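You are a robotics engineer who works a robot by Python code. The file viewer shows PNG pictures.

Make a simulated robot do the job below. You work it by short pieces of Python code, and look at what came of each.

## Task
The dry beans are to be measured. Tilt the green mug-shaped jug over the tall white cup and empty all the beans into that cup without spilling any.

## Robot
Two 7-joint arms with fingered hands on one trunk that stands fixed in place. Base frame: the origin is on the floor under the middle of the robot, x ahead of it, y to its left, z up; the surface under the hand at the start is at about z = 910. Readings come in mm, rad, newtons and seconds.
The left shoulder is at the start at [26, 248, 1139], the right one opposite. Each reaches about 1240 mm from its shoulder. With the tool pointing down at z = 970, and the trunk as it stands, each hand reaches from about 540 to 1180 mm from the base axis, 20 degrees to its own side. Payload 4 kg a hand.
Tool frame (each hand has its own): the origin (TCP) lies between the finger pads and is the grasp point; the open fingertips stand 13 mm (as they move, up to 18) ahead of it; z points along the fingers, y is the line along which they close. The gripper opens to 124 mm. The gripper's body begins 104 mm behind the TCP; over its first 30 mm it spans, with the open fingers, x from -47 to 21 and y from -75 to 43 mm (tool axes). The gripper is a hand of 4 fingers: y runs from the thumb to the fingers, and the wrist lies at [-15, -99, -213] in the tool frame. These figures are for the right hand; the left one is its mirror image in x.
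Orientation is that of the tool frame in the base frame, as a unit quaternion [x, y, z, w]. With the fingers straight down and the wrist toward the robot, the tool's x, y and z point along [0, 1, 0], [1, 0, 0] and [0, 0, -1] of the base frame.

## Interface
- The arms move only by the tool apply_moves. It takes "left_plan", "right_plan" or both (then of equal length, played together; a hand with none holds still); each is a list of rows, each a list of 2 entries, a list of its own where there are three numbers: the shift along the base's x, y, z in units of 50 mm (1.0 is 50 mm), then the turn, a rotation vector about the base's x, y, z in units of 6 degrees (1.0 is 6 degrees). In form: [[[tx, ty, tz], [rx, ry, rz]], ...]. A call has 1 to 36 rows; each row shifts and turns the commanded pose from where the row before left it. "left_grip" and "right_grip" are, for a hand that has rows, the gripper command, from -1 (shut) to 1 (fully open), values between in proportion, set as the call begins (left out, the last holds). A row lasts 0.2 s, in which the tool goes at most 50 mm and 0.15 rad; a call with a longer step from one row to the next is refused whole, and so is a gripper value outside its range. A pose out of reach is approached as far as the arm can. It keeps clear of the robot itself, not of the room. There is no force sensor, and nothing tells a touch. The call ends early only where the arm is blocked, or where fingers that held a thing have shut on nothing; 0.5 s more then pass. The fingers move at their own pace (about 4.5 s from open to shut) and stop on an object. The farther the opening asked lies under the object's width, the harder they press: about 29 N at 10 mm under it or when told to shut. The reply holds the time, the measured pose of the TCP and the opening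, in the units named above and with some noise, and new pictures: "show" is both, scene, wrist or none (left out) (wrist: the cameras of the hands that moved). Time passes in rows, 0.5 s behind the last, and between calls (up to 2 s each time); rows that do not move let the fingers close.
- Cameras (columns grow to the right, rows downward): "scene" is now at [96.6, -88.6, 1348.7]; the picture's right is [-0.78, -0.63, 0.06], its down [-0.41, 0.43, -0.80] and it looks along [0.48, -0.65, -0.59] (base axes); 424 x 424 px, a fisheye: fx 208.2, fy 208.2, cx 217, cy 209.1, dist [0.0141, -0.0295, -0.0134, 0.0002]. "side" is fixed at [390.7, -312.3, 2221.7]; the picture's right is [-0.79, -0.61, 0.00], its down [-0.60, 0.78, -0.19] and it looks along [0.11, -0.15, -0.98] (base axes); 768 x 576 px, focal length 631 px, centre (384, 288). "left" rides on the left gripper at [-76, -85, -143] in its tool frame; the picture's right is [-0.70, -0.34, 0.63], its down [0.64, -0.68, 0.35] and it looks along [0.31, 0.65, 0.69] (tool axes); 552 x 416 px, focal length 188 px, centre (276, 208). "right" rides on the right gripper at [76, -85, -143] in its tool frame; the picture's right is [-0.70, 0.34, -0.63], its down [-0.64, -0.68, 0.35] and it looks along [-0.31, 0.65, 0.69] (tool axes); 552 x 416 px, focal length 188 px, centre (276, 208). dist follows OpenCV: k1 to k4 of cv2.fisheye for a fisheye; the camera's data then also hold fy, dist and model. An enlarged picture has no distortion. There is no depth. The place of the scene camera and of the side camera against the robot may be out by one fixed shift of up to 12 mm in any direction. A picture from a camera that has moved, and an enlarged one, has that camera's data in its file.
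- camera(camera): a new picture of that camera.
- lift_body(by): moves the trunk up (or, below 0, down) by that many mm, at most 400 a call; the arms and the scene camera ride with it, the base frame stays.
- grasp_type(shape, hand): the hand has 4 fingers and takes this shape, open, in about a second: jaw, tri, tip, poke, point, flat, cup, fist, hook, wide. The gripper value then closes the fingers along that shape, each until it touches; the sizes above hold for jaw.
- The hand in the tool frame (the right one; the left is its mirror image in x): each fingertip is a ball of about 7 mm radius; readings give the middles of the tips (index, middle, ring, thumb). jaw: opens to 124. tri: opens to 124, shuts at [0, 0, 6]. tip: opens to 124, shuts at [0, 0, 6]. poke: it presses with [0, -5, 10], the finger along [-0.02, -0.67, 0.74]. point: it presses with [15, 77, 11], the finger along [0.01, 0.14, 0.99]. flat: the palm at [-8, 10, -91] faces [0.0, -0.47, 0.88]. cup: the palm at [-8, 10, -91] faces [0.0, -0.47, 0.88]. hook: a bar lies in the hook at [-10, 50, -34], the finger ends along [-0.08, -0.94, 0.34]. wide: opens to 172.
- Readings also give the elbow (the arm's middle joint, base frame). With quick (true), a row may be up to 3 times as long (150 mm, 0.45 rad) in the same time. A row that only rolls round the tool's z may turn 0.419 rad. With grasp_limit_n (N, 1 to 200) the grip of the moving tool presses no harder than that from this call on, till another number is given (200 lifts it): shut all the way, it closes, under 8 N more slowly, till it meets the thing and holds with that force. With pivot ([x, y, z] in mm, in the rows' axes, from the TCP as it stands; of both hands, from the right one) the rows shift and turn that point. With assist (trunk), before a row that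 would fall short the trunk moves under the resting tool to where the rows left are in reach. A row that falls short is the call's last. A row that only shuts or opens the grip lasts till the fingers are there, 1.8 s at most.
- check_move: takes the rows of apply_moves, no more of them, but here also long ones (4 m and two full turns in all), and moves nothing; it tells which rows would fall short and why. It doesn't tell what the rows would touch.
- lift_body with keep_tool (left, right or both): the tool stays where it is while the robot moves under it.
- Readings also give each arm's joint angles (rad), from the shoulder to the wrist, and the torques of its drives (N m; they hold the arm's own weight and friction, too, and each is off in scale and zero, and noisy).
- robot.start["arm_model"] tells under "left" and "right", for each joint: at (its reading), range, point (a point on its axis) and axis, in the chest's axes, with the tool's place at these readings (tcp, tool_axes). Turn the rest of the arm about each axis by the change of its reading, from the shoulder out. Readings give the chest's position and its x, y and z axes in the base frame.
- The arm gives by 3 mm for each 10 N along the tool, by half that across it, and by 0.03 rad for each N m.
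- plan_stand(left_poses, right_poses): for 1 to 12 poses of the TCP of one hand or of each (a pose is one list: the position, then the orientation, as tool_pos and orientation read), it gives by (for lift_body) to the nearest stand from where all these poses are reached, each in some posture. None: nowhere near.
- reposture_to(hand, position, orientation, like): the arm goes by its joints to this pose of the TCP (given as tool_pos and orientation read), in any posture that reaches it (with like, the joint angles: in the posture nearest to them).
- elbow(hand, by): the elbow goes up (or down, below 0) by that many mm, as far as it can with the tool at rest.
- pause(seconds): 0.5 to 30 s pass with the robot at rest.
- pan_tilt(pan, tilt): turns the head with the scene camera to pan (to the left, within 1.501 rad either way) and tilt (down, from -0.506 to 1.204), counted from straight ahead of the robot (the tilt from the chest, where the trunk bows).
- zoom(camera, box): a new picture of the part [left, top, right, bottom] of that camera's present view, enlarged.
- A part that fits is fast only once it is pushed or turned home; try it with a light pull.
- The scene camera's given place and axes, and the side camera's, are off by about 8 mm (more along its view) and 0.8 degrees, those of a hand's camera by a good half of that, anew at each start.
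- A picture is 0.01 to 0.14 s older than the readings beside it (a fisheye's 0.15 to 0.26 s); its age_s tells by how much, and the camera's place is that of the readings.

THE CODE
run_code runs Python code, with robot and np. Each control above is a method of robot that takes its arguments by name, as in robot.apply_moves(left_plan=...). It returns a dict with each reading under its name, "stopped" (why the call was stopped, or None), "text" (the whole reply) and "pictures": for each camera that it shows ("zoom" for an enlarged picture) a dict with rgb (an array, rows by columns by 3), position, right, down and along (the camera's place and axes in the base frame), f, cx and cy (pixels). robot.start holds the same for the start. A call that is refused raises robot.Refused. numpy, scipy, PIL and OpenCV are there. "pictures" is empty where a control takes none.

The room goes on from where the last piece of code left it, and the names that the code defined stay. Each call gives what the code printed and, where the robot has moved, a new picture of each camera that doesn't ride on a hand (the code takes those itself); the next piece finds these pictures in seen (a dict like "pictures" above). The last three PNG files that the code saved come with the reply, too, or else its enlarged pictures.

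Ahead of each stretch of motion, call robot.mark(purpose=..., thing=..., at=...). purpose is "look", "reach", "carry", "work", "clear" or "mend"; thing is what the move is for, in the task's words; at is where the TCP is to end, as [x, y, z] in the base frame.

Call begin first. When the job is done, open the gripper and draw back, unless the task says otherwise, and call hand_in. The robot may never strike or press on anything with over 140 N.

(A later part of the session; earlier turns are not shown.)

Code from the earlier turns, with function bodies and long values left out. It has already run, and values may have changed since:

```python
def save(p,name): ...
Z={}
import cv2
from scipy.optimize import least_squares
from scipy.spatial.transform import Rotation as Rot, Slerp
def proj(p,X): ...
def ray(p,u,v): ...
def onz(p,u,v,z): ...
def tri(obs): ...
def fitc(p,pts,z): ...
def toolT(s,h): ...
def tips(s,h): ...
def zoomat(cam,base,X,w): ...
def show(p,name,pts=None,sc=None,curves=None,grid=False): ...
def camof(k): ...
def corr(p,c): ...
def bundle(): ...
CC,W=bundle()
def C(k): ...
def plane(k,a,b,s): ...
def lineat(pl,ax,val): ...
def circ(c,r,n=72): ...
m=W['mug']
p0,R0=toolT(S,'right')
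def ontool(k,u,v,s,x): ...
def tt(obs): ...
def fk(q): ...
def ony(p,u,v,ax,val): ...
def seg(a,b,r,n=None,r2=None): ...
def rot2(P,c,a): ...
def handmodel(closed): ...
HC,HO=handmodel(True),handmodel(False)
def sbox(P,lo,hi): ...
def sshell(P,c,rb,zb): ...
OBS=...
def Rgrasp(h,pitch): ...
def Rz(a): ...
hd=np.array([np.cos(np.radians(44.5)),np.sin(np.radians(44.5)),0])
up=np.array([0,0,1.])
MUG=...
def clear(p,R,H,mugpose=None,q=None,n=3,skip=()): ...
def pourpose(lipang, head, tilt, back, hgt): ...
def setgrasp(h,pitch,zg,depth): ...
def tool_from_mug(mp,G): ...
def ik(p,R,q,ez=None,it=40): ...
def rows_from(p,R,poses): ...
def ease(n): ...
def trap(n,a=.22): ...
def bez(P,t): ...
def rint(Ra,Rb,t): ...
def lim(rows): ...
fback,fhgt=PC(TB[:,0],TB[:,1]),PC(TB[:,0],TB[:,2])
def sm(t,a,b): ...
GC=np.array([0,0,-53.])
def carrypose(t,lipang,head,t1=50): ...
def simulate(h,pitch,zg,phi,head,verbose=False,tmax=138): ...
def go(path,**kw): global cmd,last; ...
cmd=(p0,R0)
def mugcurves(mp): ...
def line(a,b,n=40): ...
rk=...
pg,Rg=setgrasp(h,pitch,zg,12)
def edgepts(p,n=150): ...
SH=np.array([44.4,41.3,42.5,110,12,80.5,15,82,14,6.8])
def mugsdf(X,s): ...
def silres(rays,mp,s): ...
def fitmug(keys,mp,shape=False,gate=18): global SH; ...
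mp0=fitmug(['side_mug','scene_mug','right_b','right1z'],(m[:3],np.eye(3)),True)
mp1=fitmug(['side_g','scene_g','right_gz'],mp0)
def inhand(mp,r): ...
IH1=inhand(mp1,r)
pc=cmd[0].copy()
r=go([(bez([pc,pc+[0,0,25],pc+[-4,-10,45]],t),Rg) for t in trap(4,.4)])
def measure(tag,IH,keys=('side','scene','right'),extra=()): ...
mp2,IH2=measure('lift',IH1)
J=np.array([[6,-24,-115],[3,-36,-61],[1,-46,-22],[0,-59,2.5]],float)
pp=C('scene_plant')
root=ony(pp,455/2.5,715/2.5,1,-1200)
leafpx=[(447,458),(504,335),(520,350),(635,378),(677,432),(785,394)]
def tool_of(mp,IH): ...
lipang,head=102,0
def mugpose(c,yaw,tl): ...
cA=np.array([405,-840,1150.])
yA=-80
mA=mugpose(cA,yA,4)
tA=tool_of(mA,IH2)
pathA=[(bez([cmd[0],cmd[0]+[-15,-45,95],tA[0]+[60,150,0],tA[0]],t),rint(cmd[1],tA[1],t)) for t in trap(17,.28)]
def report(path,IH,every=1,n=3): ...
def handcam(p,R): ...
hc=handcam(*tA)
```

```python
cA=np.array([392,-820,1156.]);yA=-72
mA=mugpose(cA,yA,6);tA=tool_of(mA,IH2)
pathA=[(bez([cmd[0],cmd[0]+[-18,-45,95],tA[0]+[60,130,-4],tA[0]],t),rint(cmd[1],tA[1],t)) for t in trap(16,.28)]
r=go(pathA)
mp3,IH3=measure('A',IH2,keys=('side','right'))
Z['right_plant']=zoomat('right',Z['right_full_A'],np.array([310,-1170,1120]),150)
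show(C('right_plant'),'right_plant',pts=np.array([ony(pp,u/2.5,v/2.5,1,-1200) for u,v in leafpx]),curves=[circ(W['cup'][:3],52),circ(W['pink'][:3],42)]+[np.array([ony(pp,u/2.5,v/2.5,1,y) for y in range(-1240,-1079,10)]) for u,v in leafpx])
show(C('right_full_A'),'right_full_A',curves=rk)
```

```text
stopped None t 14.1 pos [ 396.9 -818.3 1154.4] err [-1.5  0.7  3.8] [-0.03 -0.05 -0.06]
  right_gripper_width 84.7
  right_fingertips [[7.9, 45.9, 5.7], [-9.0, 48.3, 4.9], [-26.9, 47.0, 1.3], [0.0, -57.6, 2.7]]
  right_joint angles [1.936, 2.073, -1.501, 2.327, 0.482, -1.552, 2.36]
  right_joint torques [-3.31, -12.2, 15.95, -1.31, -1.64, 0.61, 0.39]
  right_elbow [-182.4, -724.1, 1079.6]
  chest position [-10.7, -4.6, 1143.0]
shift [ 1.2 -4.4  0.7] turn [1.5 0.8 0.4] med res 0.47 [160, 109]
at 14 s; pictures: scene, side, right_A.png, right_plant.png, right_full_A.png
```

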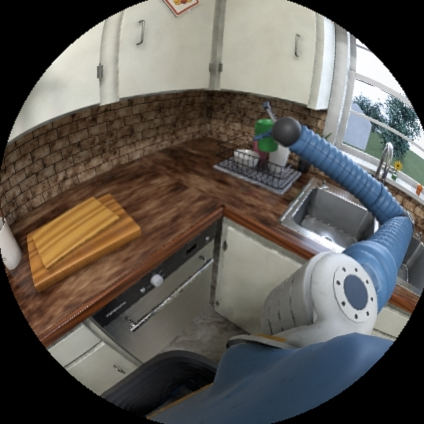

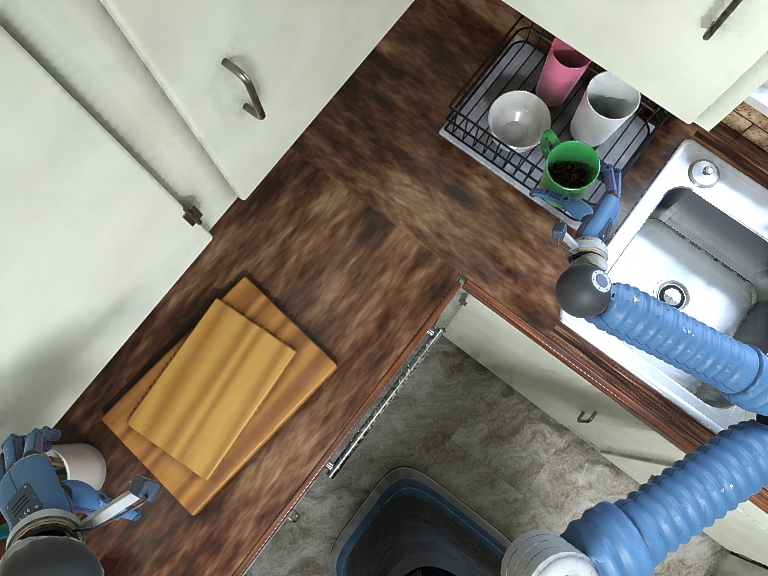

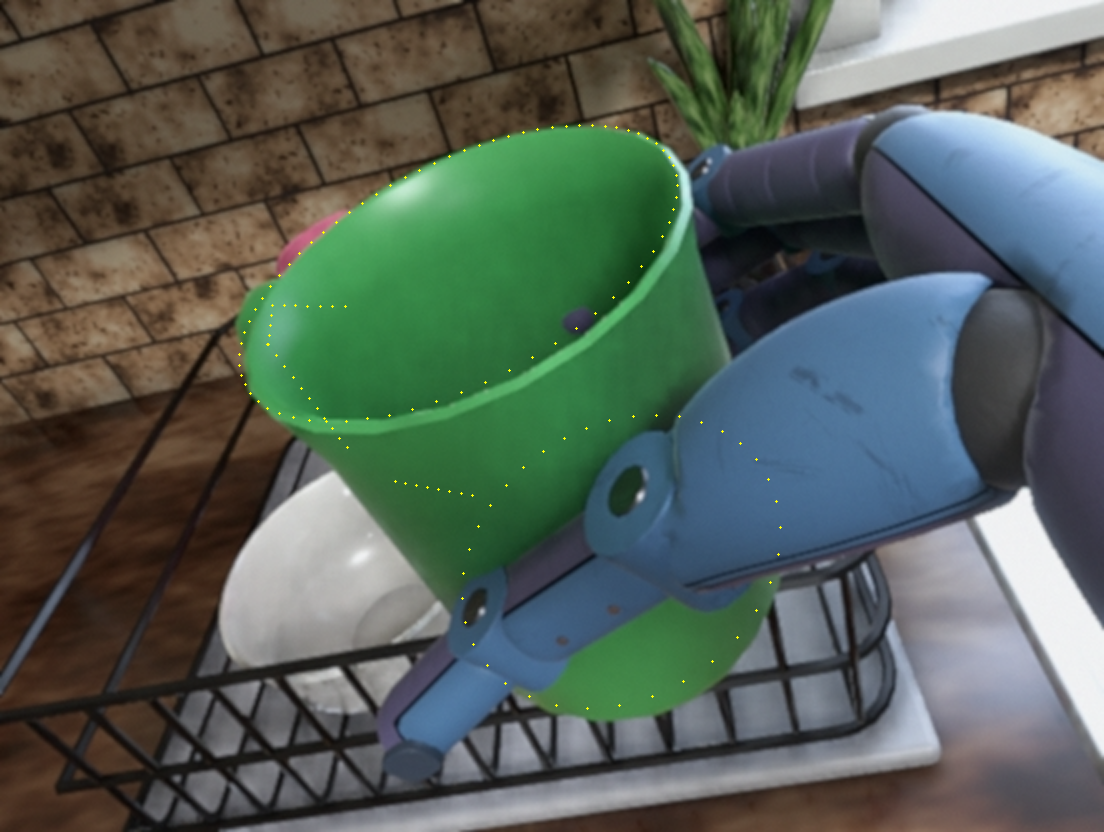

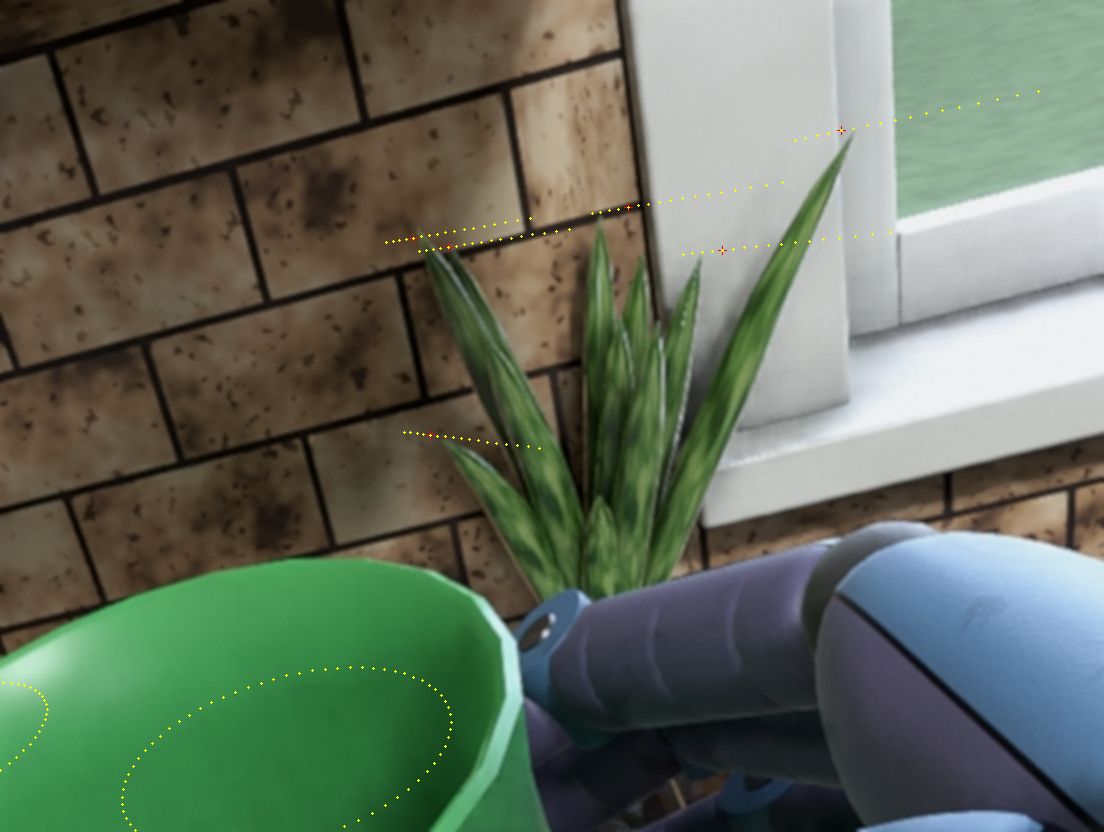

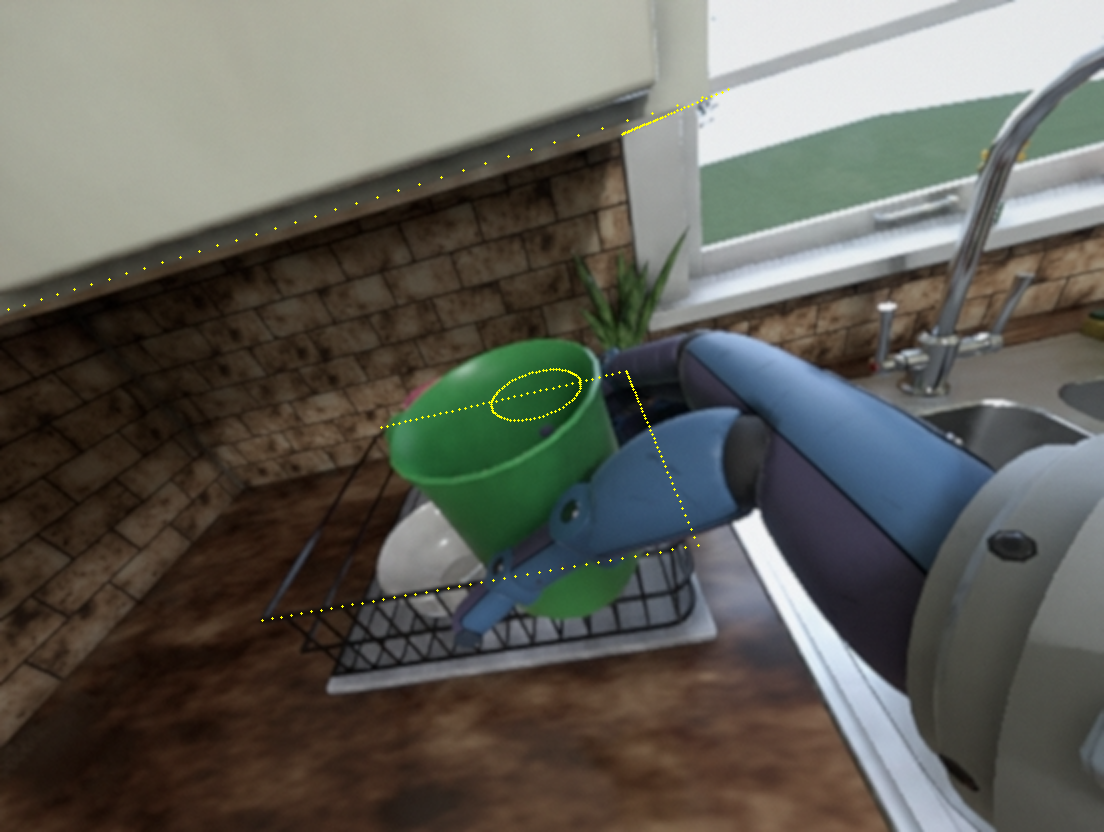

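```python
rp=C('right_plant')
for (u,v) in [(658,322),(617,320),(640,255),(447,442),(492,342),(598,495)]:
    print([ (ony(rp,u/2,v/2,1,y).round(),(proj(pp,ony(rp,u/2,v/2,1,y))[0]*2.5).round()) for y in (-1200,-1160,-1120)])
OBS['plant']=lambda P:sbox(P,[185,-1240,910],[355,-1150,1195])
lipang,head=102,10
tB=60
mB=pourpose(lipang,head,tB,fback(tB),fhgt(tB));cB=mB[0]+mB[1]@GC;print(cB)
offA=np.array([-1.,1,3.5])
def legAB(t):
    c=bez([cA,cA+[-50,-85,4],cB+[-14,70,16],cB],t)
    p,R=tool_of(mugpose(c,yA+(head-lipang-yA)*(1-(1-t)**2),6+(tB-6)*t),IH2);return p,R
pathB=[legAB(t) for t in trap(15,.3)]
report(pathB,IH2,n=4);print(lim(rows_from(*cmd,pathB)))
pour=[tool_of(pourpose(lipang,head,t,fback(t),fhgt(t)),IH2) for t in (70,80,90,100,110,120,130,140)]
report(pour,IH2,n=5)
print(robot.check_move(right_plan=rows_from(*cmd,pathB+pour))['text'])
```

```text
[(array([  264., -1200.,  1138.]), array([616., 457.])), (array([  271., -1160.,  1149.]), array([592., 446.])), (array([  278., -1120.,  1161.]), array([566., 434.]))]
[(array([  278., -1200.,  1142.]), array([592., 444.])), (array([  284., -1160.,  1153.]), array([570., 433.])), (array([  290., -1120.,  1164.]), array([545., 421.]))]
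[(array([  267., -1200.,  1162.]), array([627., 411.])), (array([  274., -1160.,  1171.]), array([602., 401.])), (array([  281., -1120.,  1181.]), array([575., 391.]))]
[(array([  346., -1200.,  1114.]), array([454., 468.])), (array([  347., -1160.,  1128.]), array([439., 456.])), (array([  347., -1120.,  1141.]), array([422., 444.]))]
[(array([  323., -1200.,  1146.]), array([513., 420.])), (array([  325., -1160.,  1157.]), array([495., 410.])), (array([  328., -1120.,  1167.]), array([475., 400.]))]
[(array([  294., -1200.,  1080.]), array([522., 549.])), (array([  299., -1160.,  1096.]), array([504., 534.])), (array([  304., -1120.,  1112.]), array([484., 517.]))]
[  322.766 -1073.311  1141.924]
[ 396. -823. 1151.] tilt 7 [ 1.93  2.07 -1.51  2.31  0.47 -1.55  2.36] [-183. -722. 1081.] [(61, 'mug', 'rack'), (78, 'handle', 'rack'), (91, 'fingers', 'rack'), (103, 'mug', 'cabR')]
[ 390. -834. 1151.] tilt 9 [ 1.91  2.07 -1.5   2.3   0.45 -1.57  2.33] [-183. -723. 1085.] [(60, 'mug', 'rack'), (77, 'handle', 'rack'), (94, 'fingers', 'rack'), (95, 'mug', 'cabR')]
[ 380. -851. 1151.] tilt 13 [ 1.89  2.07 -1.49  2.27  0.43 -1.6   2.29] [-183. -723. 1090.] [(57, 'mug', 'rack'), (79, 'handle', 'rack'), (85, 'mug', 'cabR'), (98, 'fingers', 'cabR')]
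[ 369. -873. 1151.] tilt 17 [ 1.86  2.06 -1.47  2.24  0.4  -1.63  2.23] [-182. -724. 1097.] [(56, 'mug', 'rack'), (74, 'mug', 'cabR'), (85, 'fingers', 'cabR'), (85, 'handle', 'rack')]
[ 359. -896. 1151.] tilt 22 [ 1.83  2.06 -1.46  2.2   0.38 -1.65  2.17] [-181. -725. 1104.] [(58, 'mug', 'rack'), (63, 'handle', 'cup'), (66, 'mug', 'cabR'), (72, 'fingers', 'cabR')]
[ 349. -919. 1150.] tilt 26 [ 1.8   2.05 -1.44  2.16  0.35 -1.67  2.11] [-179. -727. 1112.] [(45, 'handle', 'cup'), (58, 'palm', 'cabR'), (59, 'fingers', 'cabR'), (62, 'mug', 'cabR')]
[ 341. -942. 1149.] tilt 31 [ 1.77  2.04 -1.43  2.11  0.32 -1.68  2.05] [-176. -728. 1119.] [(32, 'handle', 'cup'), (45, 'palm', 'cabR'), (47, 'fingers', 'cabR'), (59, 'mug', 'rack')]
[ 333. -965. 1148.] tilt 35 [ 1.74  2.03 -1.42  2.07  0.29 -1.68  1.99] [-172. -730. 1126.] [(25, 'handle', 'cup'), (37, 'palm', 'cabR'), (40, 'fingers', 'cabR'), (55, 'mug', 'cup')]
[ 328. -987. 1147.] tilt 40 [ 1.71  2.02 -1.42  2.02  0.27 -1.67  1.93] [-167. -732. 1133.] [(24, 'handle', 'cup'), (35, 'palm', 'cabR'), (38, 'fingers', 'cabR'), (50, 'mug', 'cup')]
[  324. -1009.  1144.] tilt 44 [ 1.68  2.01 -1.41  1.97  0.24 -1.66  1.87] [-161. -735. 1139.] [(24, 'handle', 'cup'), (35, 'palm', 'cabR'), (39, 'fingers', 'cabR'), (46, 'mug', 'cup')]
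[  321. -1030.  1142.] tilt 49 [ 1.65  1.99 -1.41  1.92  0.21 -1.65  1.82] [-154. -737. 1145.] [(29, 'handle', 'cup'), (36, 'palm', 'cabR'), (40, 'fingers', 'cabR'), (42, 'mug', 'cup')]
[  320. -1049.  1139.] tilt 53 [ 1.62  1.98 -1.4   1.87  0.19 -1.63  1.76] [-146. -740. 1150.] [(30, 'handle', 'plant'), (32, 'thumb', 'cup'), (35, 'handle', 'cup'), (38, 'palm', 'cabR')]
[  321. -1063.  1136.] tilt 57 [ 1.59  1.96 -1.4   1.83  0.17 -1.61  1.72] [-139. -742. 1154.] [(15, 'handle', 'plant'), (26, 'thumb', 'cup'), (36, 'mug', 'cup'), (39, 'fingers', 'plant')]
[  322. -1073.  1135.] tilt 59 [ 1.58  1.95 -1.4   1.81  0.16 -1.6   1.69] [-134. -744. 1156.] [(5, 'handle', 'plant'), (22, 'thumb', 'cup'), (30, 'fingers', 'plant'), (31, 'mug', 'plant')]
[  322. -1076.  1134.] tilt 60 [ 1.58  1.95 -1.4   1.8   0.15 -1.6   1.68] [-132. -745. 1157.] [(2, 'handle', 'plant'), (21, 'thumb', 'cup'), (27, 'fingers', 'plant'), (28, 'mug', 'plant')]
(np.float64(25.492572413277912), np.float64(0.09183191036552395))
[  328. -1075.  1134.] tilt 70 [ 1.52  1.93 -1.38  1.79  0.1  -1.62  1.56] [-119. -748. 1165.] [(2, 'handle', 'plant'), (23, 'thumb', 'cup'), (28, 'mug', 'cup'), (28, 'mug', 'plant'), (29, 'fingers', 'plant')]
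[  334. -1074.  1135.] tilt 80 [ 1.46  1.9  -1.36  1.78  0.05 -1.63  1.43] [-106. -752. 1171.] [(2, 'handle', 'plant'), (24, 'mug', 'cup'), (25, 'thumb', 'cup'), (29, 'mug', 'plant'), (30, 'handle', 'cup')]
[  341. -1072.  1136.] tilt 90 [ 1.41  1.88 -1.35  1.76 -0.   -1.64  1.29] [ -92. -755. 1176.] [(2, 'handle', 'plant'), (20, 'mug', 'cup'), (23, 'handle', 'cup'), (25, 'thumb', 'cup'), (31, 'mug', 'plant')]
[  350. -1071.  1138.] tilt 100 [ 1.36  1.86 -1.33  1.75 -0.06 -1.63  1.16] [ -80. -757. 1180.] [(2, 'handle', 'plant'), (19, 'handle', 'cup'), (19, 'mug', 'cup'), (26, 'thumb', 'cup'), (33, 'mug', 'plant')]
[  359. -1069.  1142.] tilt 110 [ 1.31  1.84 -1.31  1.74 -0.11 -1.62  1.02] [ -68. -759. 1182.] [(3, 'handle', 'plant'), (17, 'handle', 'cup'), (20, 'mug', 'cup'), (27, 'thumb', 'cup'), (35, 'mug', 'plant')]
[  369. -1067.  1147.] tilt 120 [ 1.27  1.82 -1.29  1.73 -0.16 -1.6   0.87] [ -58. -761. 1183.] [(4, 'handle', 'plant'), (16, 'handle', 'cup'), (24, 'mug', 'cup'), (25, 'cam', 'rack'), (30, 'thumb', 'cup')]
[  381. -1065.  1151.] tilt 130 [ 1.23  1.8  -1.27  1.72 -0.2  -1.58  0.73] [ -48. -762. 1184.] [(6, 'handle', 'plant'), (17, 'handle', 'cup'), (20, 'cam', 'rack'), (24, 'mug', 'cup'), (34, 'thumb', 'cup')]
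[  393. -1063.  1154.] tilt 140 [ 1.19  1.79 -1.26  1.71 -0.24 -1.54  0.59] [ -40. -763. 1184.] [(12, 'handle', 'plant'), (17, 'handle', 'cup'), (19, 'cam', 'rack'), (23, 'mug', 'cup'), (32, 'cam', 'bowl')]
every row is in reach
right fingertips at the last pose, as now bent (base frame): [[425.0, -1089.0, 1172.0], [420.0, -1085.0, 1188.0], [415.0, -1076.0, 1202.0], [348.0, -1036.0, 1128.0]]
at 14 s; pictures: scene, side
```

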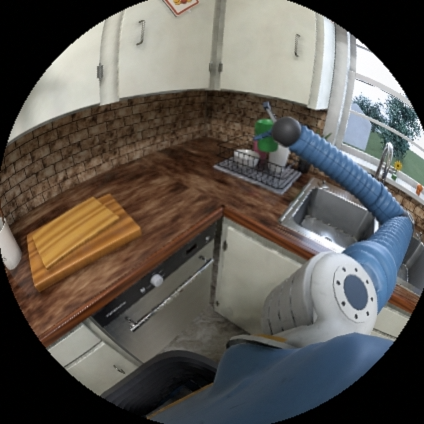

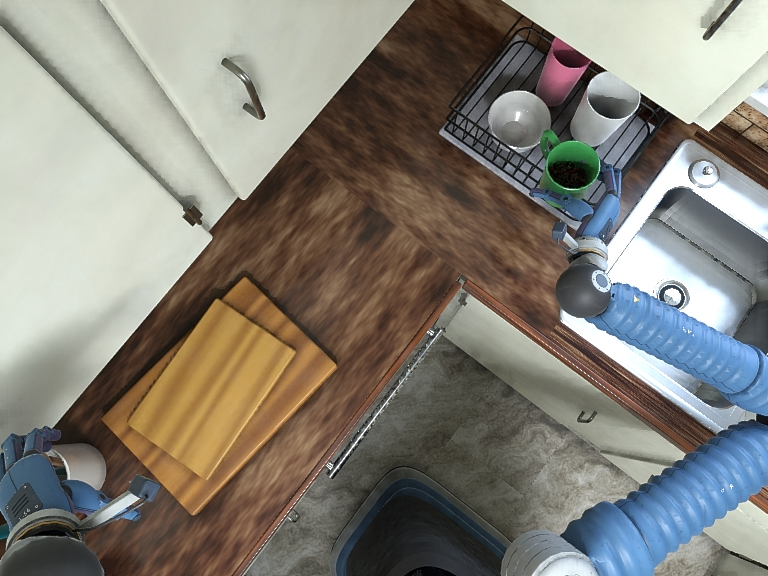

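```python
Z['right_plant2']=zoomat('right',Z['right_full_A'],np.array([300,-1170,1130]),84)
q2=C('right_plant2');q2['rgb']=np.clip(255*(q2['rgb']/255.)**.7,0,255)
show(q2,'rp2')
q3=dict(pp);x0,y0=150,120;q3['rgb']=np.clip(255*(pp['rgb'][y0:310,x0:330]/255.)**.7,0,255);q3['cx']=pp['cx']-x0;q3['cy']=pp['cy']-y0
show(q3,'sp_raw',sc=6)
show(q3,'sp_epi',sc=6,pts=np.array([ony(rp,u/2,v/2,1,-1200) for u,v in [(658,322),(617,320),(640,255),(447,442),(492,342),(598,495)]]),curves=[np.array([ony(rp,u/2,v/2,1,y) for y in range(-1240,-1099,10)]) for u,v in [(658,322),(617,320),(640,255),(447,442),(492,342),(598,495)]])
```

```text
at 14 s; pictures: rp2.png, sp_raw.png, sp_epi.png
```

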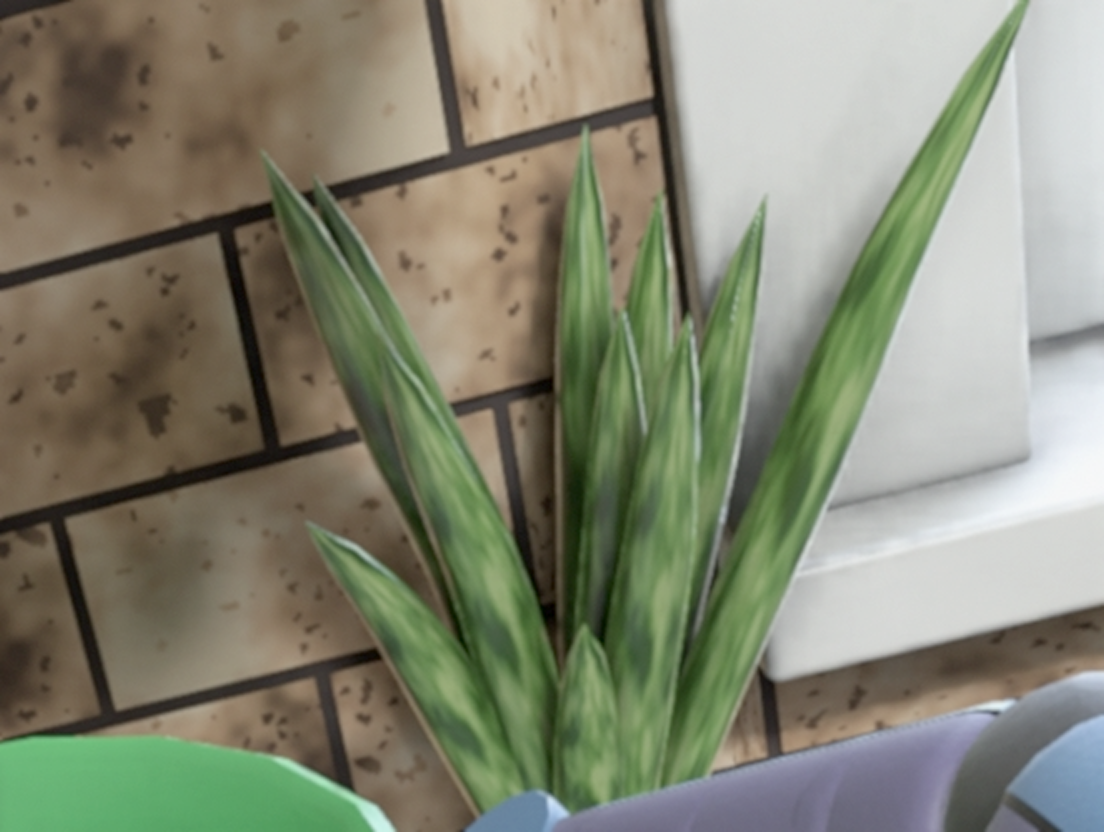

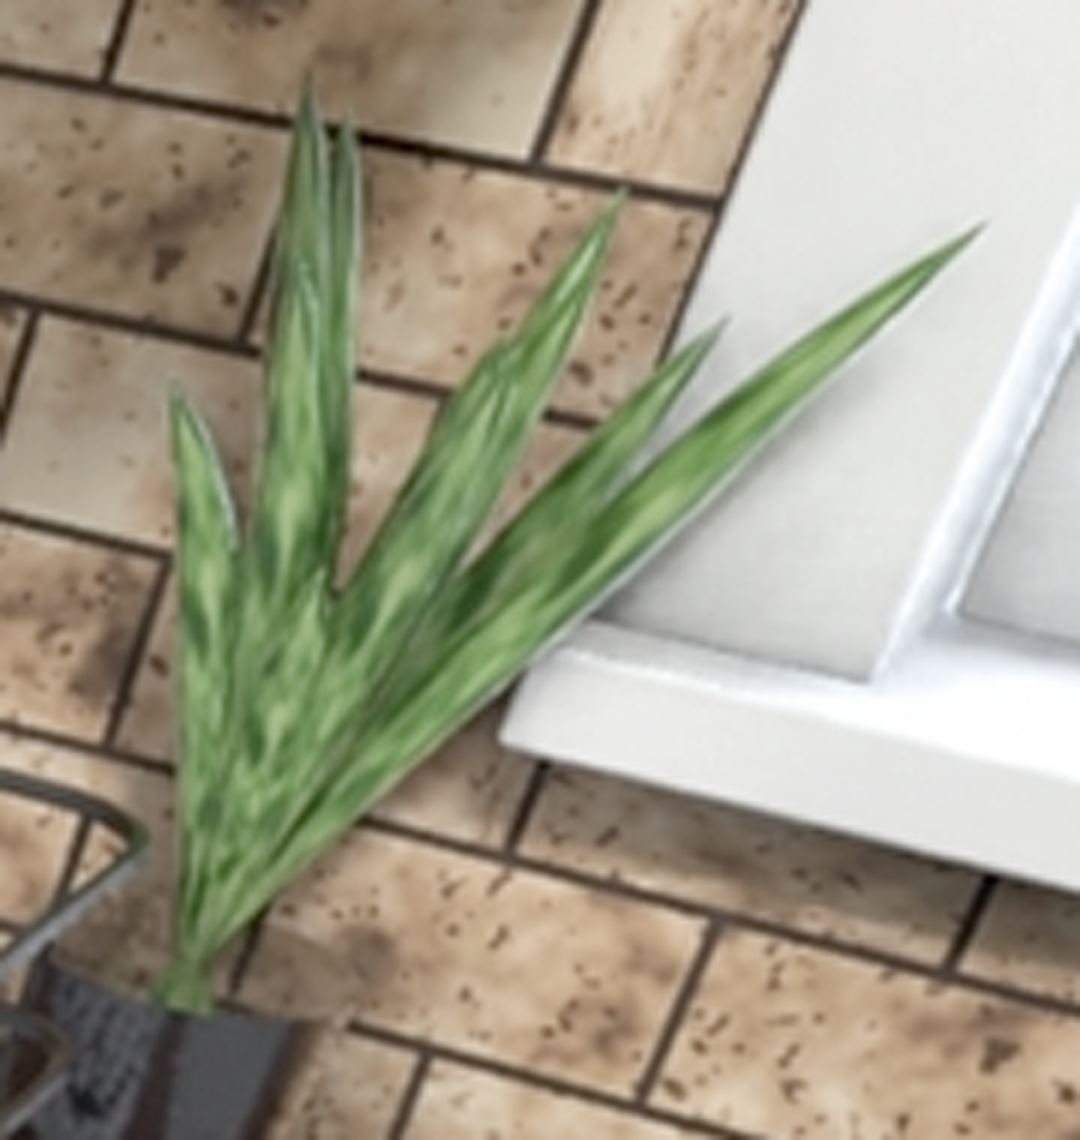

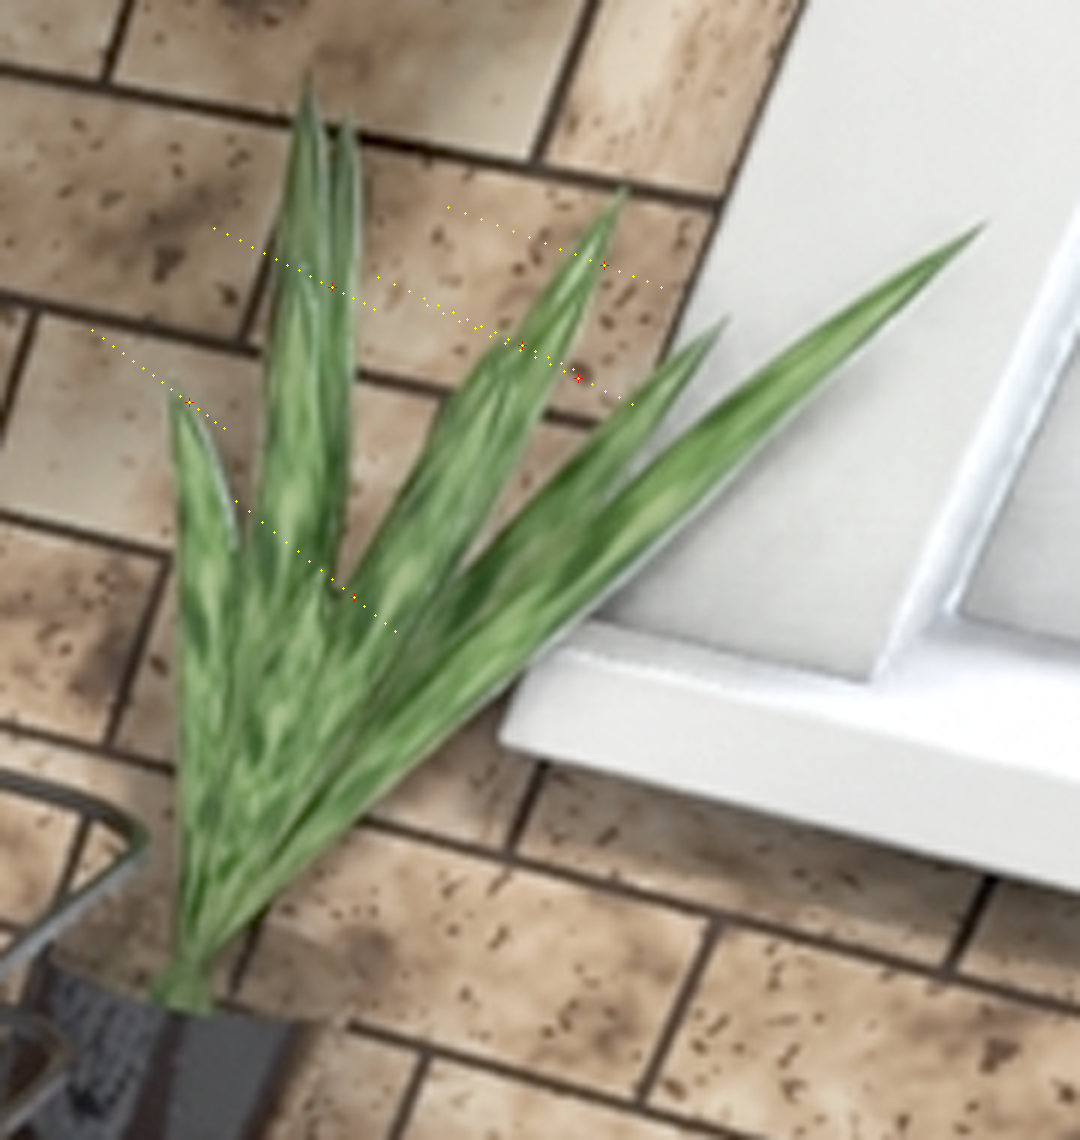

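```python
OBS['plant']=lambda P:sbox(P,[185,-1240,910],[355,-1160,1195])
head=5
mB=pourpose(lipang,head,tB,fback(tB),fhgt(tB));cB=mB[0]+mB[1]@GC
pathB=[(legAB(t)[0]-offA*t,legAB(t)[1]) for t in trap(15,.3)]
report(pathB,IH2,every=3,n=3)
robot.mark(purpose='carry',thing='green mug-shaped jug',at=[float(v) for v in pathB[-1][0]])
r=go(pathB)
def held(IH): p,R=toolT(last,'right');return p+R@IH[0],R@IH[1]
cupc=circ(W['cup'][:3],W['cup'][3])
def looks(tag,over=True):
    mp=held(IH2);cv_=(mugcurves(mp)[:1]+[cupc]) if over else None
    for cam,w in [('side',150),('scene',70),('right',330)]:
        b=robot.camera(camera=cam)['pictures'][cam];Z[cam+'_full_'+tag]=b
        Z[cam+'_'+tag]=zoomat(cam,b,W['cup'][:3]+[-20,0,25 if cam!='side' else -20],w);show(C(cam+'_'+tag),cam+'_'+tag,curves=cv_)
looks('B')
```

```text
[ 396. -823. 1151.] tilt 7 [ 1.93  2.07 -1.51  2.31  0.47 -1.55  2.36] [-182. -722. 1081.] [(61, 'mug', 'rack'), (78, 'handle', 'rack'), (91, 'fingers', 'rack')]
[ 369. -873. 1150.] tilt 17 [ 1.86  2.05 -1.47  2.24  0.39 -1.67  2.25] [-176. -727. 1099.] [(55, 'mug', 'rack'), (75, 'mug', 'cabR'), (84, 'handle', 'rack')]
[ 340. -939. 1148.] tilt 31 [ 1.76  2.02 -1.44  2.11  0.3  -1.75  2.08] [-164. -733. 1122.] [(33, 'handle', 'cup'), (50, 'palm', 'cabR'), (52, 'fingers', 'cabR')]
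[  323. -1003.  1142.] tilt 44 [ 1.67  1.98 -1.41  1.96  0.22 -1.76  1.9 ] [-146. -740. 1141.] [(24, 'handle', 'cup'), (38, 'palm', 'cabR'), (41, 'fingers', 'cabR')]
[  321. -1056.  1133.] tilt 57 [ 1.59  1.93 -1.4   1.82  0.16 -1.72  1.74] [-123. -748. 1154.] [(24, 'thumb', 'cup'), (31, 'handle', 'plant'), (33, 'mug', 'cup')]
[  322. -1068.  1130.] tilt 60 [ 1.57  1.92 -1.4   1.79  0.14 -1.71  1.7 ] [-116. -750. 1156.] [(18, 'handle', 'plant'), (19, 'thumb', 'cup'), (29, 'mug', 'cup')]
stopped None t 17.5 pos [  320.4 -1066.5  1131.3] err [-1.7  1.9  1. ] [-0.12 -0.09 -0.21]
  right_gripper_width 87.9
  right_fingertips [[8.0, 50.1, 5.1], [-9.9, 52.6, 5.2], [-25.6, 51.1, 0.1], [1.3, -55.7, 2.2]]
  right_joint angles [1.555, 1.929, -1.379, 1.81, 0.145, -1.719, 1.702]
  right_joint torques [1.91, 3.73, 18.12, -1.63, -1.85, 0.19, 0.28]
  right_elbow [-120.0, -747.2, 1160.2]
  chest position [-10.0, -6.1, 1141.4]
at 18 s; pictures: scene, side, side_B.png, scene_B.png, right_B.png
```

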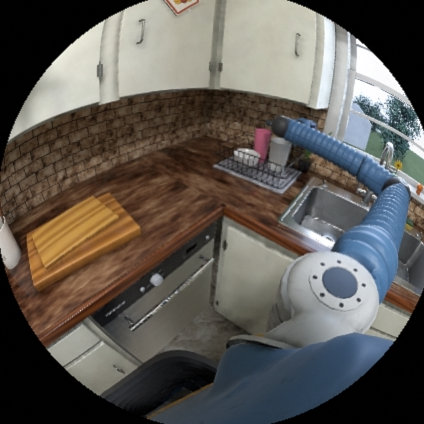

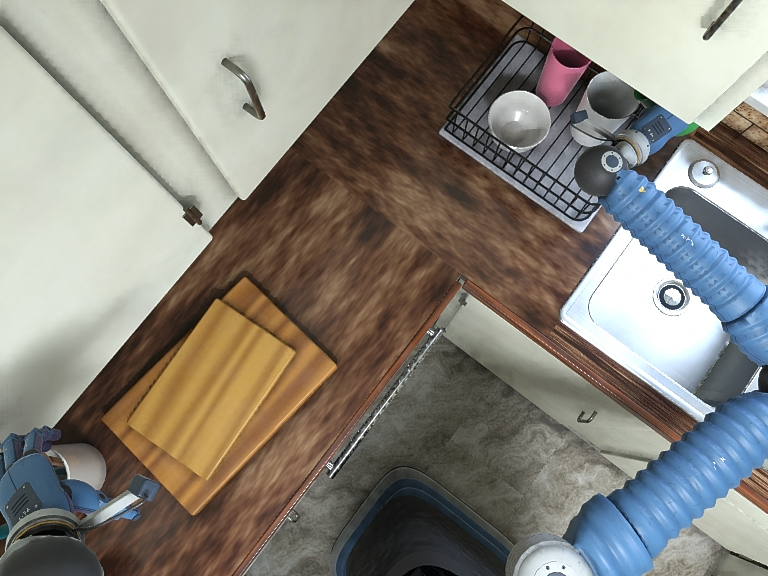

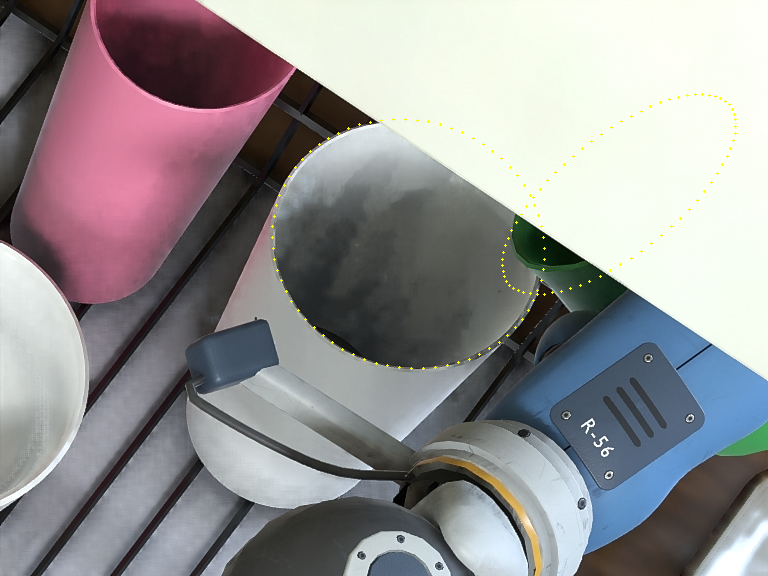

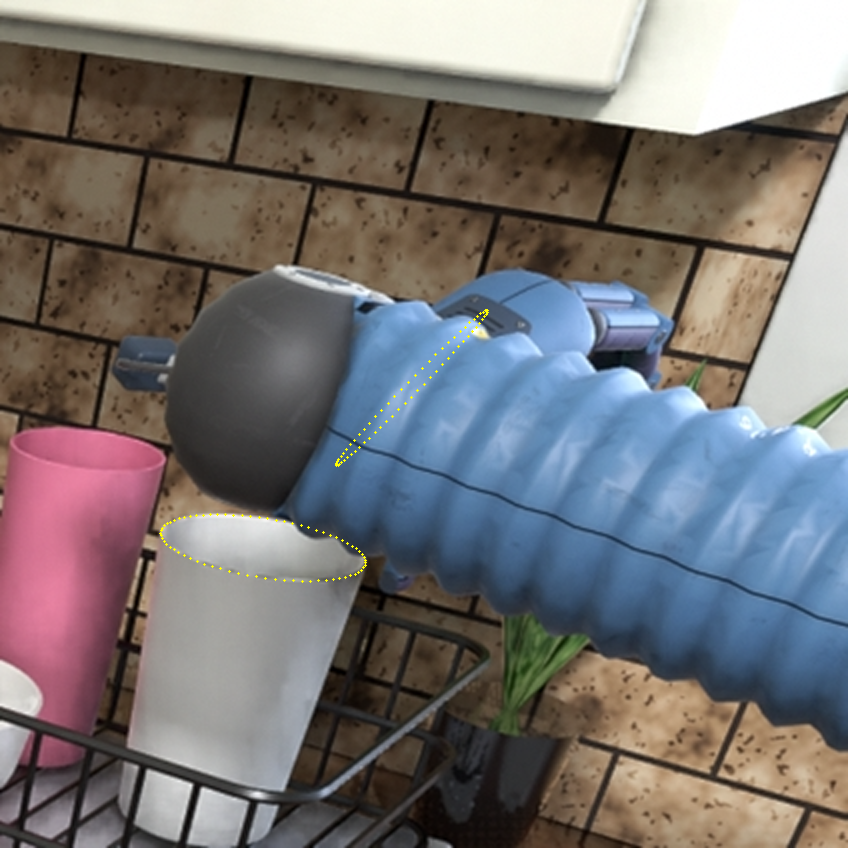

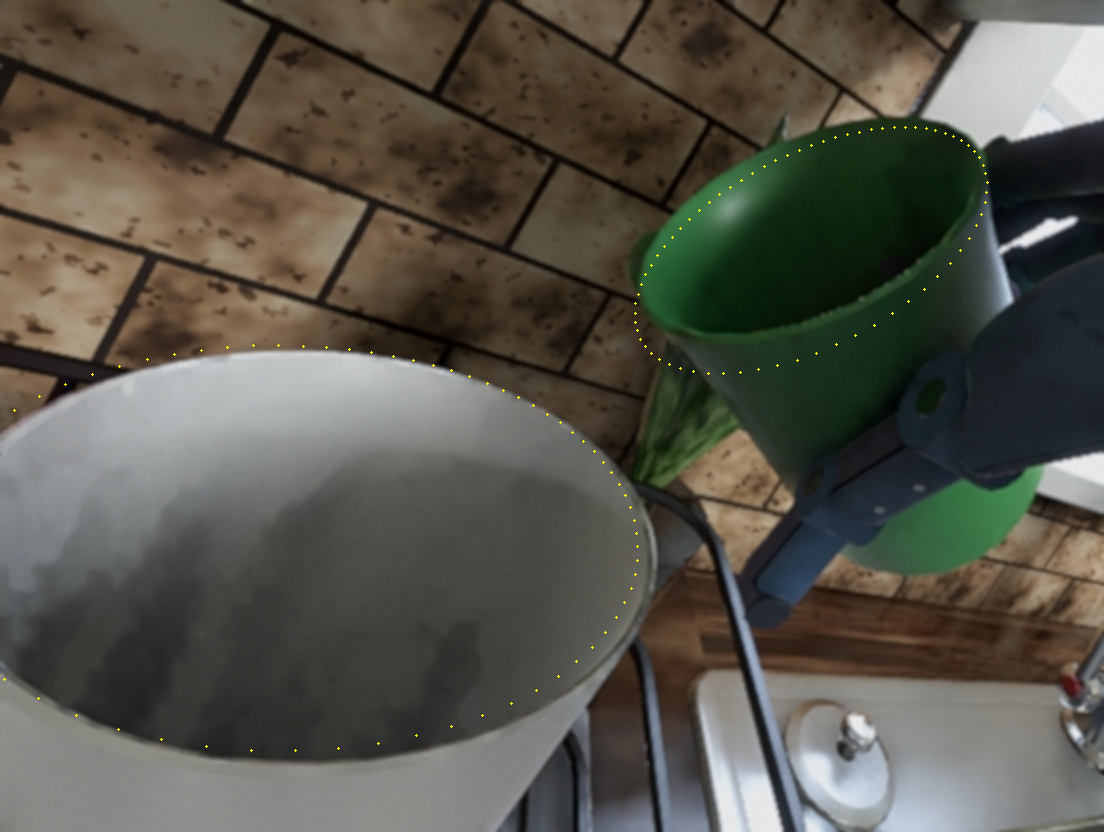

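```python
mpe=held(IH2)
rr=robot.camera(camera='right');print({k:rr.get(k) for k in ['time_s','right_gripper_width','right_fingertips','right_tool_pos']});print(last['text'])
Z['right_Bz']=zoomat('right',Z['right_full_B'],mpe[0]+mpe[1]@[0,0,-45],260)
Z['side_Bz']=zoomat('side',Z['side_full_B'],mpe[0]+mpe[1]@[0,0,-55],128)
for k in ['right_Bz','side_Bz']:
    q2=C(k);q2['rgb']=np.clip(255*(q2['rgb']/255.)**.6,0,255);show(q2,k)
show(C('right_A'),'right_A')
```

```text
{'time_s': None, 'right_gripper_width': None, 'right_fingertips': None, 'right_tool_pos': None}
time_s: 17.5
left_tool_pos: [631.9, -26.4, 1430.5]
left_orientation: [0.707, 0.707, 0.0, -0.001]
left_gripper_width: 123.8
left_shape: jaw
left_fingertips: [[-7.7, 69.5, 4.9], [9.3, 69.8, 5.1], [25.1, 70.5, 0.1], [-0.1, -68.6, 0.4]]
left_joint angles: [2.084, 0.326, -1.068, 1.574, 1.353, -1.993, 1.154]
left_joint torques: [43.23, 0.25, 12.73, -3.97, -0.82, 0.38, -0.05]
left_elbow: [476.2, 387.3, 1370.4]
right_tool_pos: [320.4, -1066.5, 1131.3]
right_orientation: [0.898, -0.166, 0.038, 0.405]
right_gripper_width: 87.9
right_shape: jaw
right_fingertips: [[8.0, 50.1, 5.1], [-9.9, 52.6, 5.2], [-25.6, 51.1, 0.1], [1.3, -55.7, 2.2]]
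right_joint angles: [1.555, 1.929, -1.379, 1.81, 0.145, -1.719, 1.702]
right_joint torques: [1.91, 3.73, 18.12, -1.63, -1.85, 0.19, 0.28]
right_elbow: [-120.0, -747.2, 1160.2]
right joints allow a turn about the tool's z of: [0.524, -4.887]
trunk travel left (down, up): [-298.0, 180.0]
chest position: [-10.0, -6.1, 1141.4]
chest axes: [[0.9967, 0.0004, -0.0808], [0.0, 1.0, 0.0047], [0.0808, -0.0047, 0.9967]]
head pan, tilt: [-0.894, 0.583]
at 18 s; pictures: right_Bz.png, side_Bz.png, right_A.png
```

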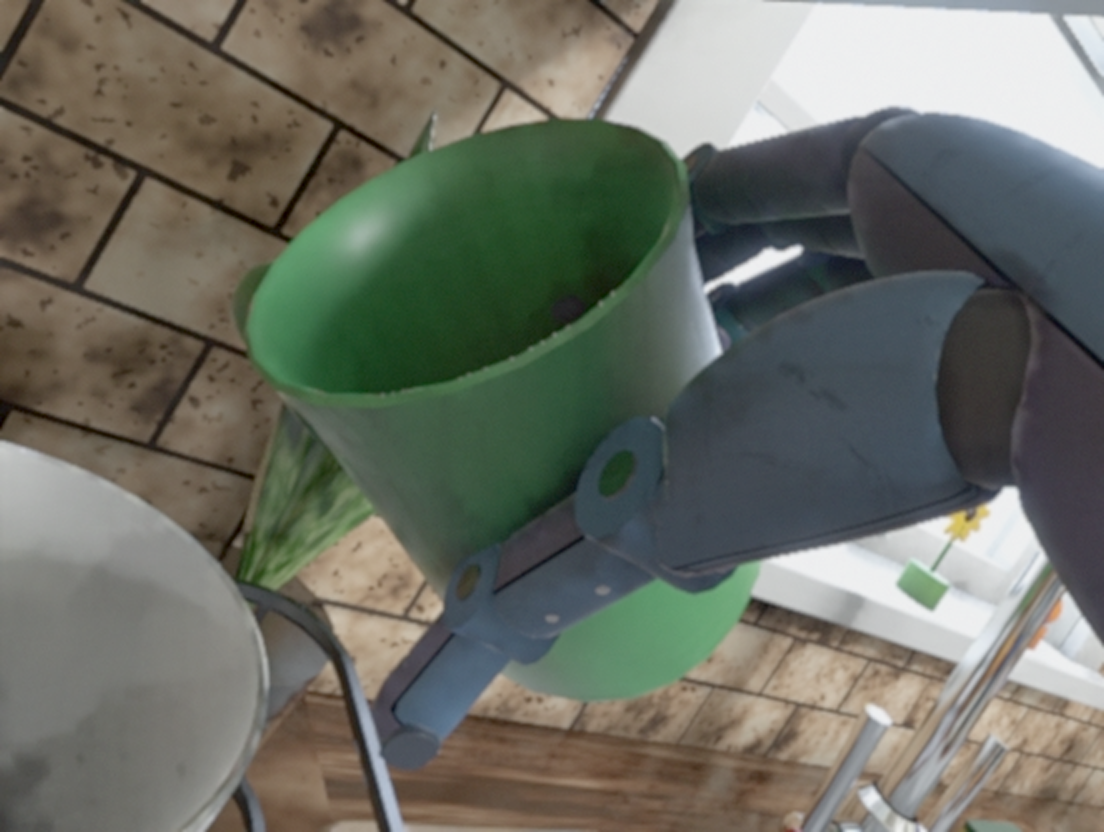

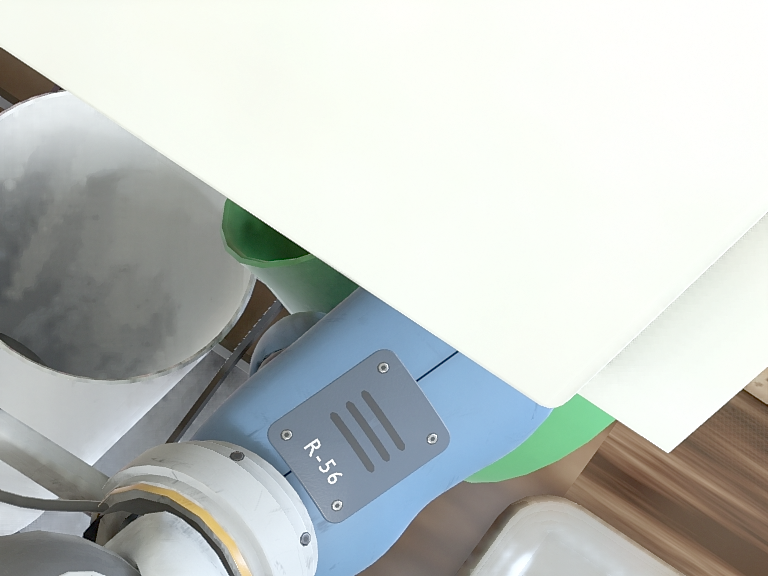

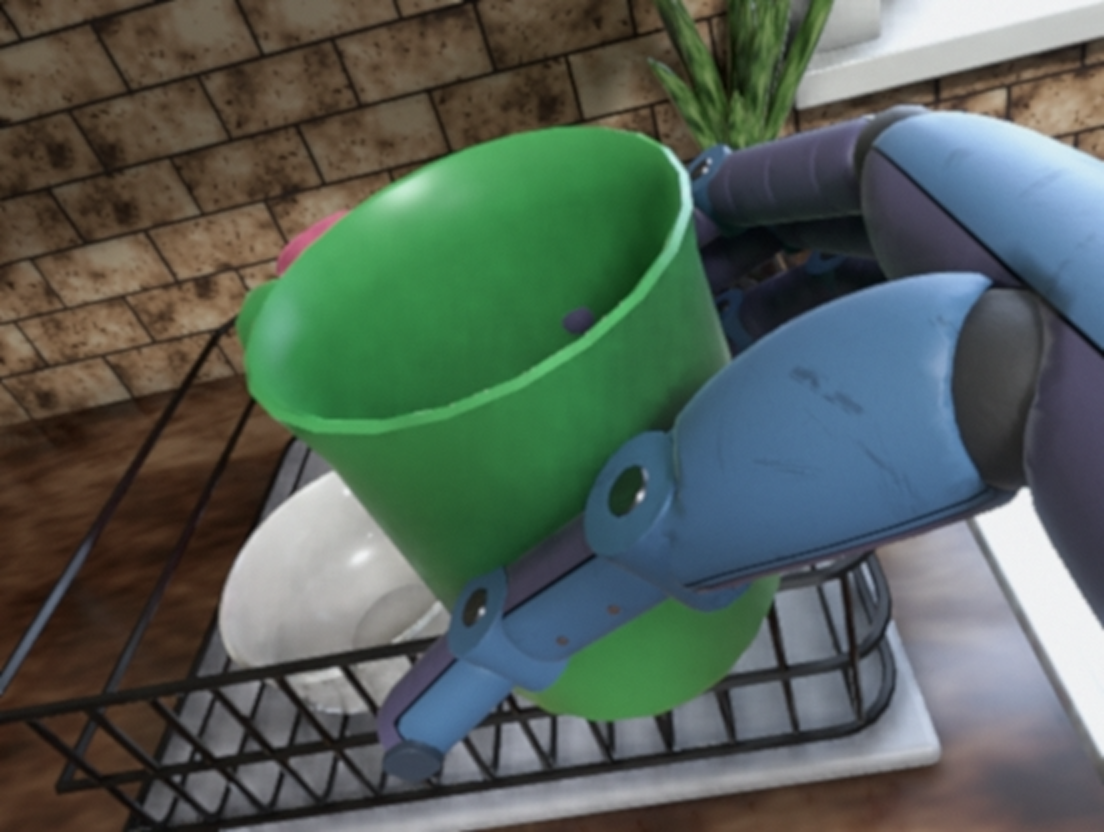

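```python
def rimres(p,pts,c,R,rad):
    out=[]
    for u,v in pts:
        d=ray(p,u,v)@R;o=(p['position']-c)@R;X=o-d*o[2]/d[2];n=np.linalg.norm(X[:2])
        out.append((n-rad)*abs(d[2])/np.hypot(d[2],d[:2]@X[:2]/n))
    return np.array(out)
def fitman(mp,rims,sils):
    rays=[(C(k)['position'],np.array([ray(C(k),u/s,v/s) for u,v in pts])) for k,pts,s in sils]
    def mk(x): return mp[0]+x[:3],Rot.from_rotvec(np.radians(x[3:6])).as_matrix()@mp[1]
    def f(y):
        M=mk(y-10);return np.r_[np.concatenate([rimres(C(k),np.array(pts)/s,M[0]-M[1][:,2]*.7,M[1],44.4) for k,pts,s in rims]),silres(rays,M,SH),(y-10)*.02]
    R=least_squares(f,np.zeros(6)+10,loss='soft_l1',f_scale=.7,diff_step=1e-2);x=R.x-10
    print('shift',x[:3].round(1),'turn',x[3:6].round(1),'rms',np.sqrt(np.mean(R.fun**2)).round(2));return mk(x)
rimB=[(248,335),(262,280),(310,224),(400,163),(500,129),(590,119),(650,136),(687,175),(676,240),(625,302),(550,352),(450,393),(350,408),(285,394)]
silB=[(340,458),(400,540),(440,590),(695,250),(715,330),(510,676),(560,696),(620,698),(690,670),(740,617),(233,310),(248,272)]
mpB=fitman(mpe,[('right_Bz',rimB,2)],[('right_Bz',silB,2)]);IHB=inhand(mpB,last)
mpB2=fitman(mpe,[('right_Bz',rimB,2),('side_Bz',[(226,200),(222,225),(229,252),(250,266),(280,266),(310,258)],1)],[('right_Bz',silB,2),('side_Bz',[(475,483),(510,480),(550,464),(590,440),(612,422),(290,309)],1)])
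rimA=[(245,365),(258,310),(310,243),(400,178),(500,137),(580,126),(650,138),(692,185),(680,255),(630,322),(550,372),(450,415),(350,434),(285,422)]
silA=[(340,478),(400,552),(437,600),(700,255),(722,335),(530,700),(580,716),(640,716),(710,684),(765,620),(236,325),(250,290)]
mpA=fitman(mp3,[('right_A',rimA,2)],[('right_A',silA,2)])
cA_=C('right_A');cB_=C('right_Bz')
def incam(mp,c):
    M=np.c_[c['right'],c['down'],c['along']];b=handcam(np.zeros(3),np.eye(3));Mb=np.c_[b['right'],b['down'],b['along']]
    return b['position']+Mb@M.T@(mp[0]-c['position']),Mb@M.T@mp[1]
for n,I in [('IH2',IH2),('A',incam(mpA,cA_)),('B',incam(mpB,cB_)),('B tool',IHB),('B2',inhand(mpB2,last))]: print(n,I[0].round(1),(I[0]+I[1]@GC).round(1),I[1][:,2].round(3),(I[1]@hd).round(3))
cupB=np.array([(0,433),(60,396),(150,366),(290,350),(420,362),(530,404),(620,470),(657,555),(635,635),(560,702),(450,746),(320,764),(180,752),(80,722),(0,672)])/2
for fixr in (True,False):
    R=least_squares(lambda x:np.r_[rimres(C('right_B'),cupB,W['cup'][:3]+x[:3],np.eye(3),51.9+x[3]),x[3]*10 if fixr else x[2]*10],np.zeros(4));print('cup shift',R.x.round(1),np.std(R.fun).round(2))
```

```text
shift [ 0.4 -3.7  4.3] turn [-0.5 -1.9  0.6] rms 0.32
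shift [ 0.5 -4.7  4.6] turn [-0.5 -2.4  0.4] rms 1.05
shift [-2.5  3.3  1. ] turn [-1.3 -1.4 -0.2] rms 0.27
IH2 [ 49.    5.7 -30.9] [ 1.6  4.1 -7.2] [ 0.894  0.03  -0.447] [0.444 0.062 0.894]
A [ 51.1   6.2 -31.7] [ 4.   4.4 -7.4] [ 0.888  0.036 -0.458] [0.455 0.058 0.888]
B [ 50.7  11.3 -31.3] [ 4.1  8.8 -6.2] [ 0.879  0.046 -0.474] [0.471 0.066 0.88 ]
B tool [ 51.2  10.9 -31. ] [ 4.6  8.4 -5.9] [ 0.879  0.047 -0.474] [0.471 0.067 0.88 ]
B2 [ 51.7  11.7 -30.6] [ 5.1  8.8 -5.3] [ 0.878  0.055 -0.476] [0.472 0.07  0.879]
cup shift [-2.9  4.   2.3 -0. ] 0.37
cup shift [-3.3  1.1  0.   1.2] 0.38
at 18 s; pictures: none, as the robot has not moved
```

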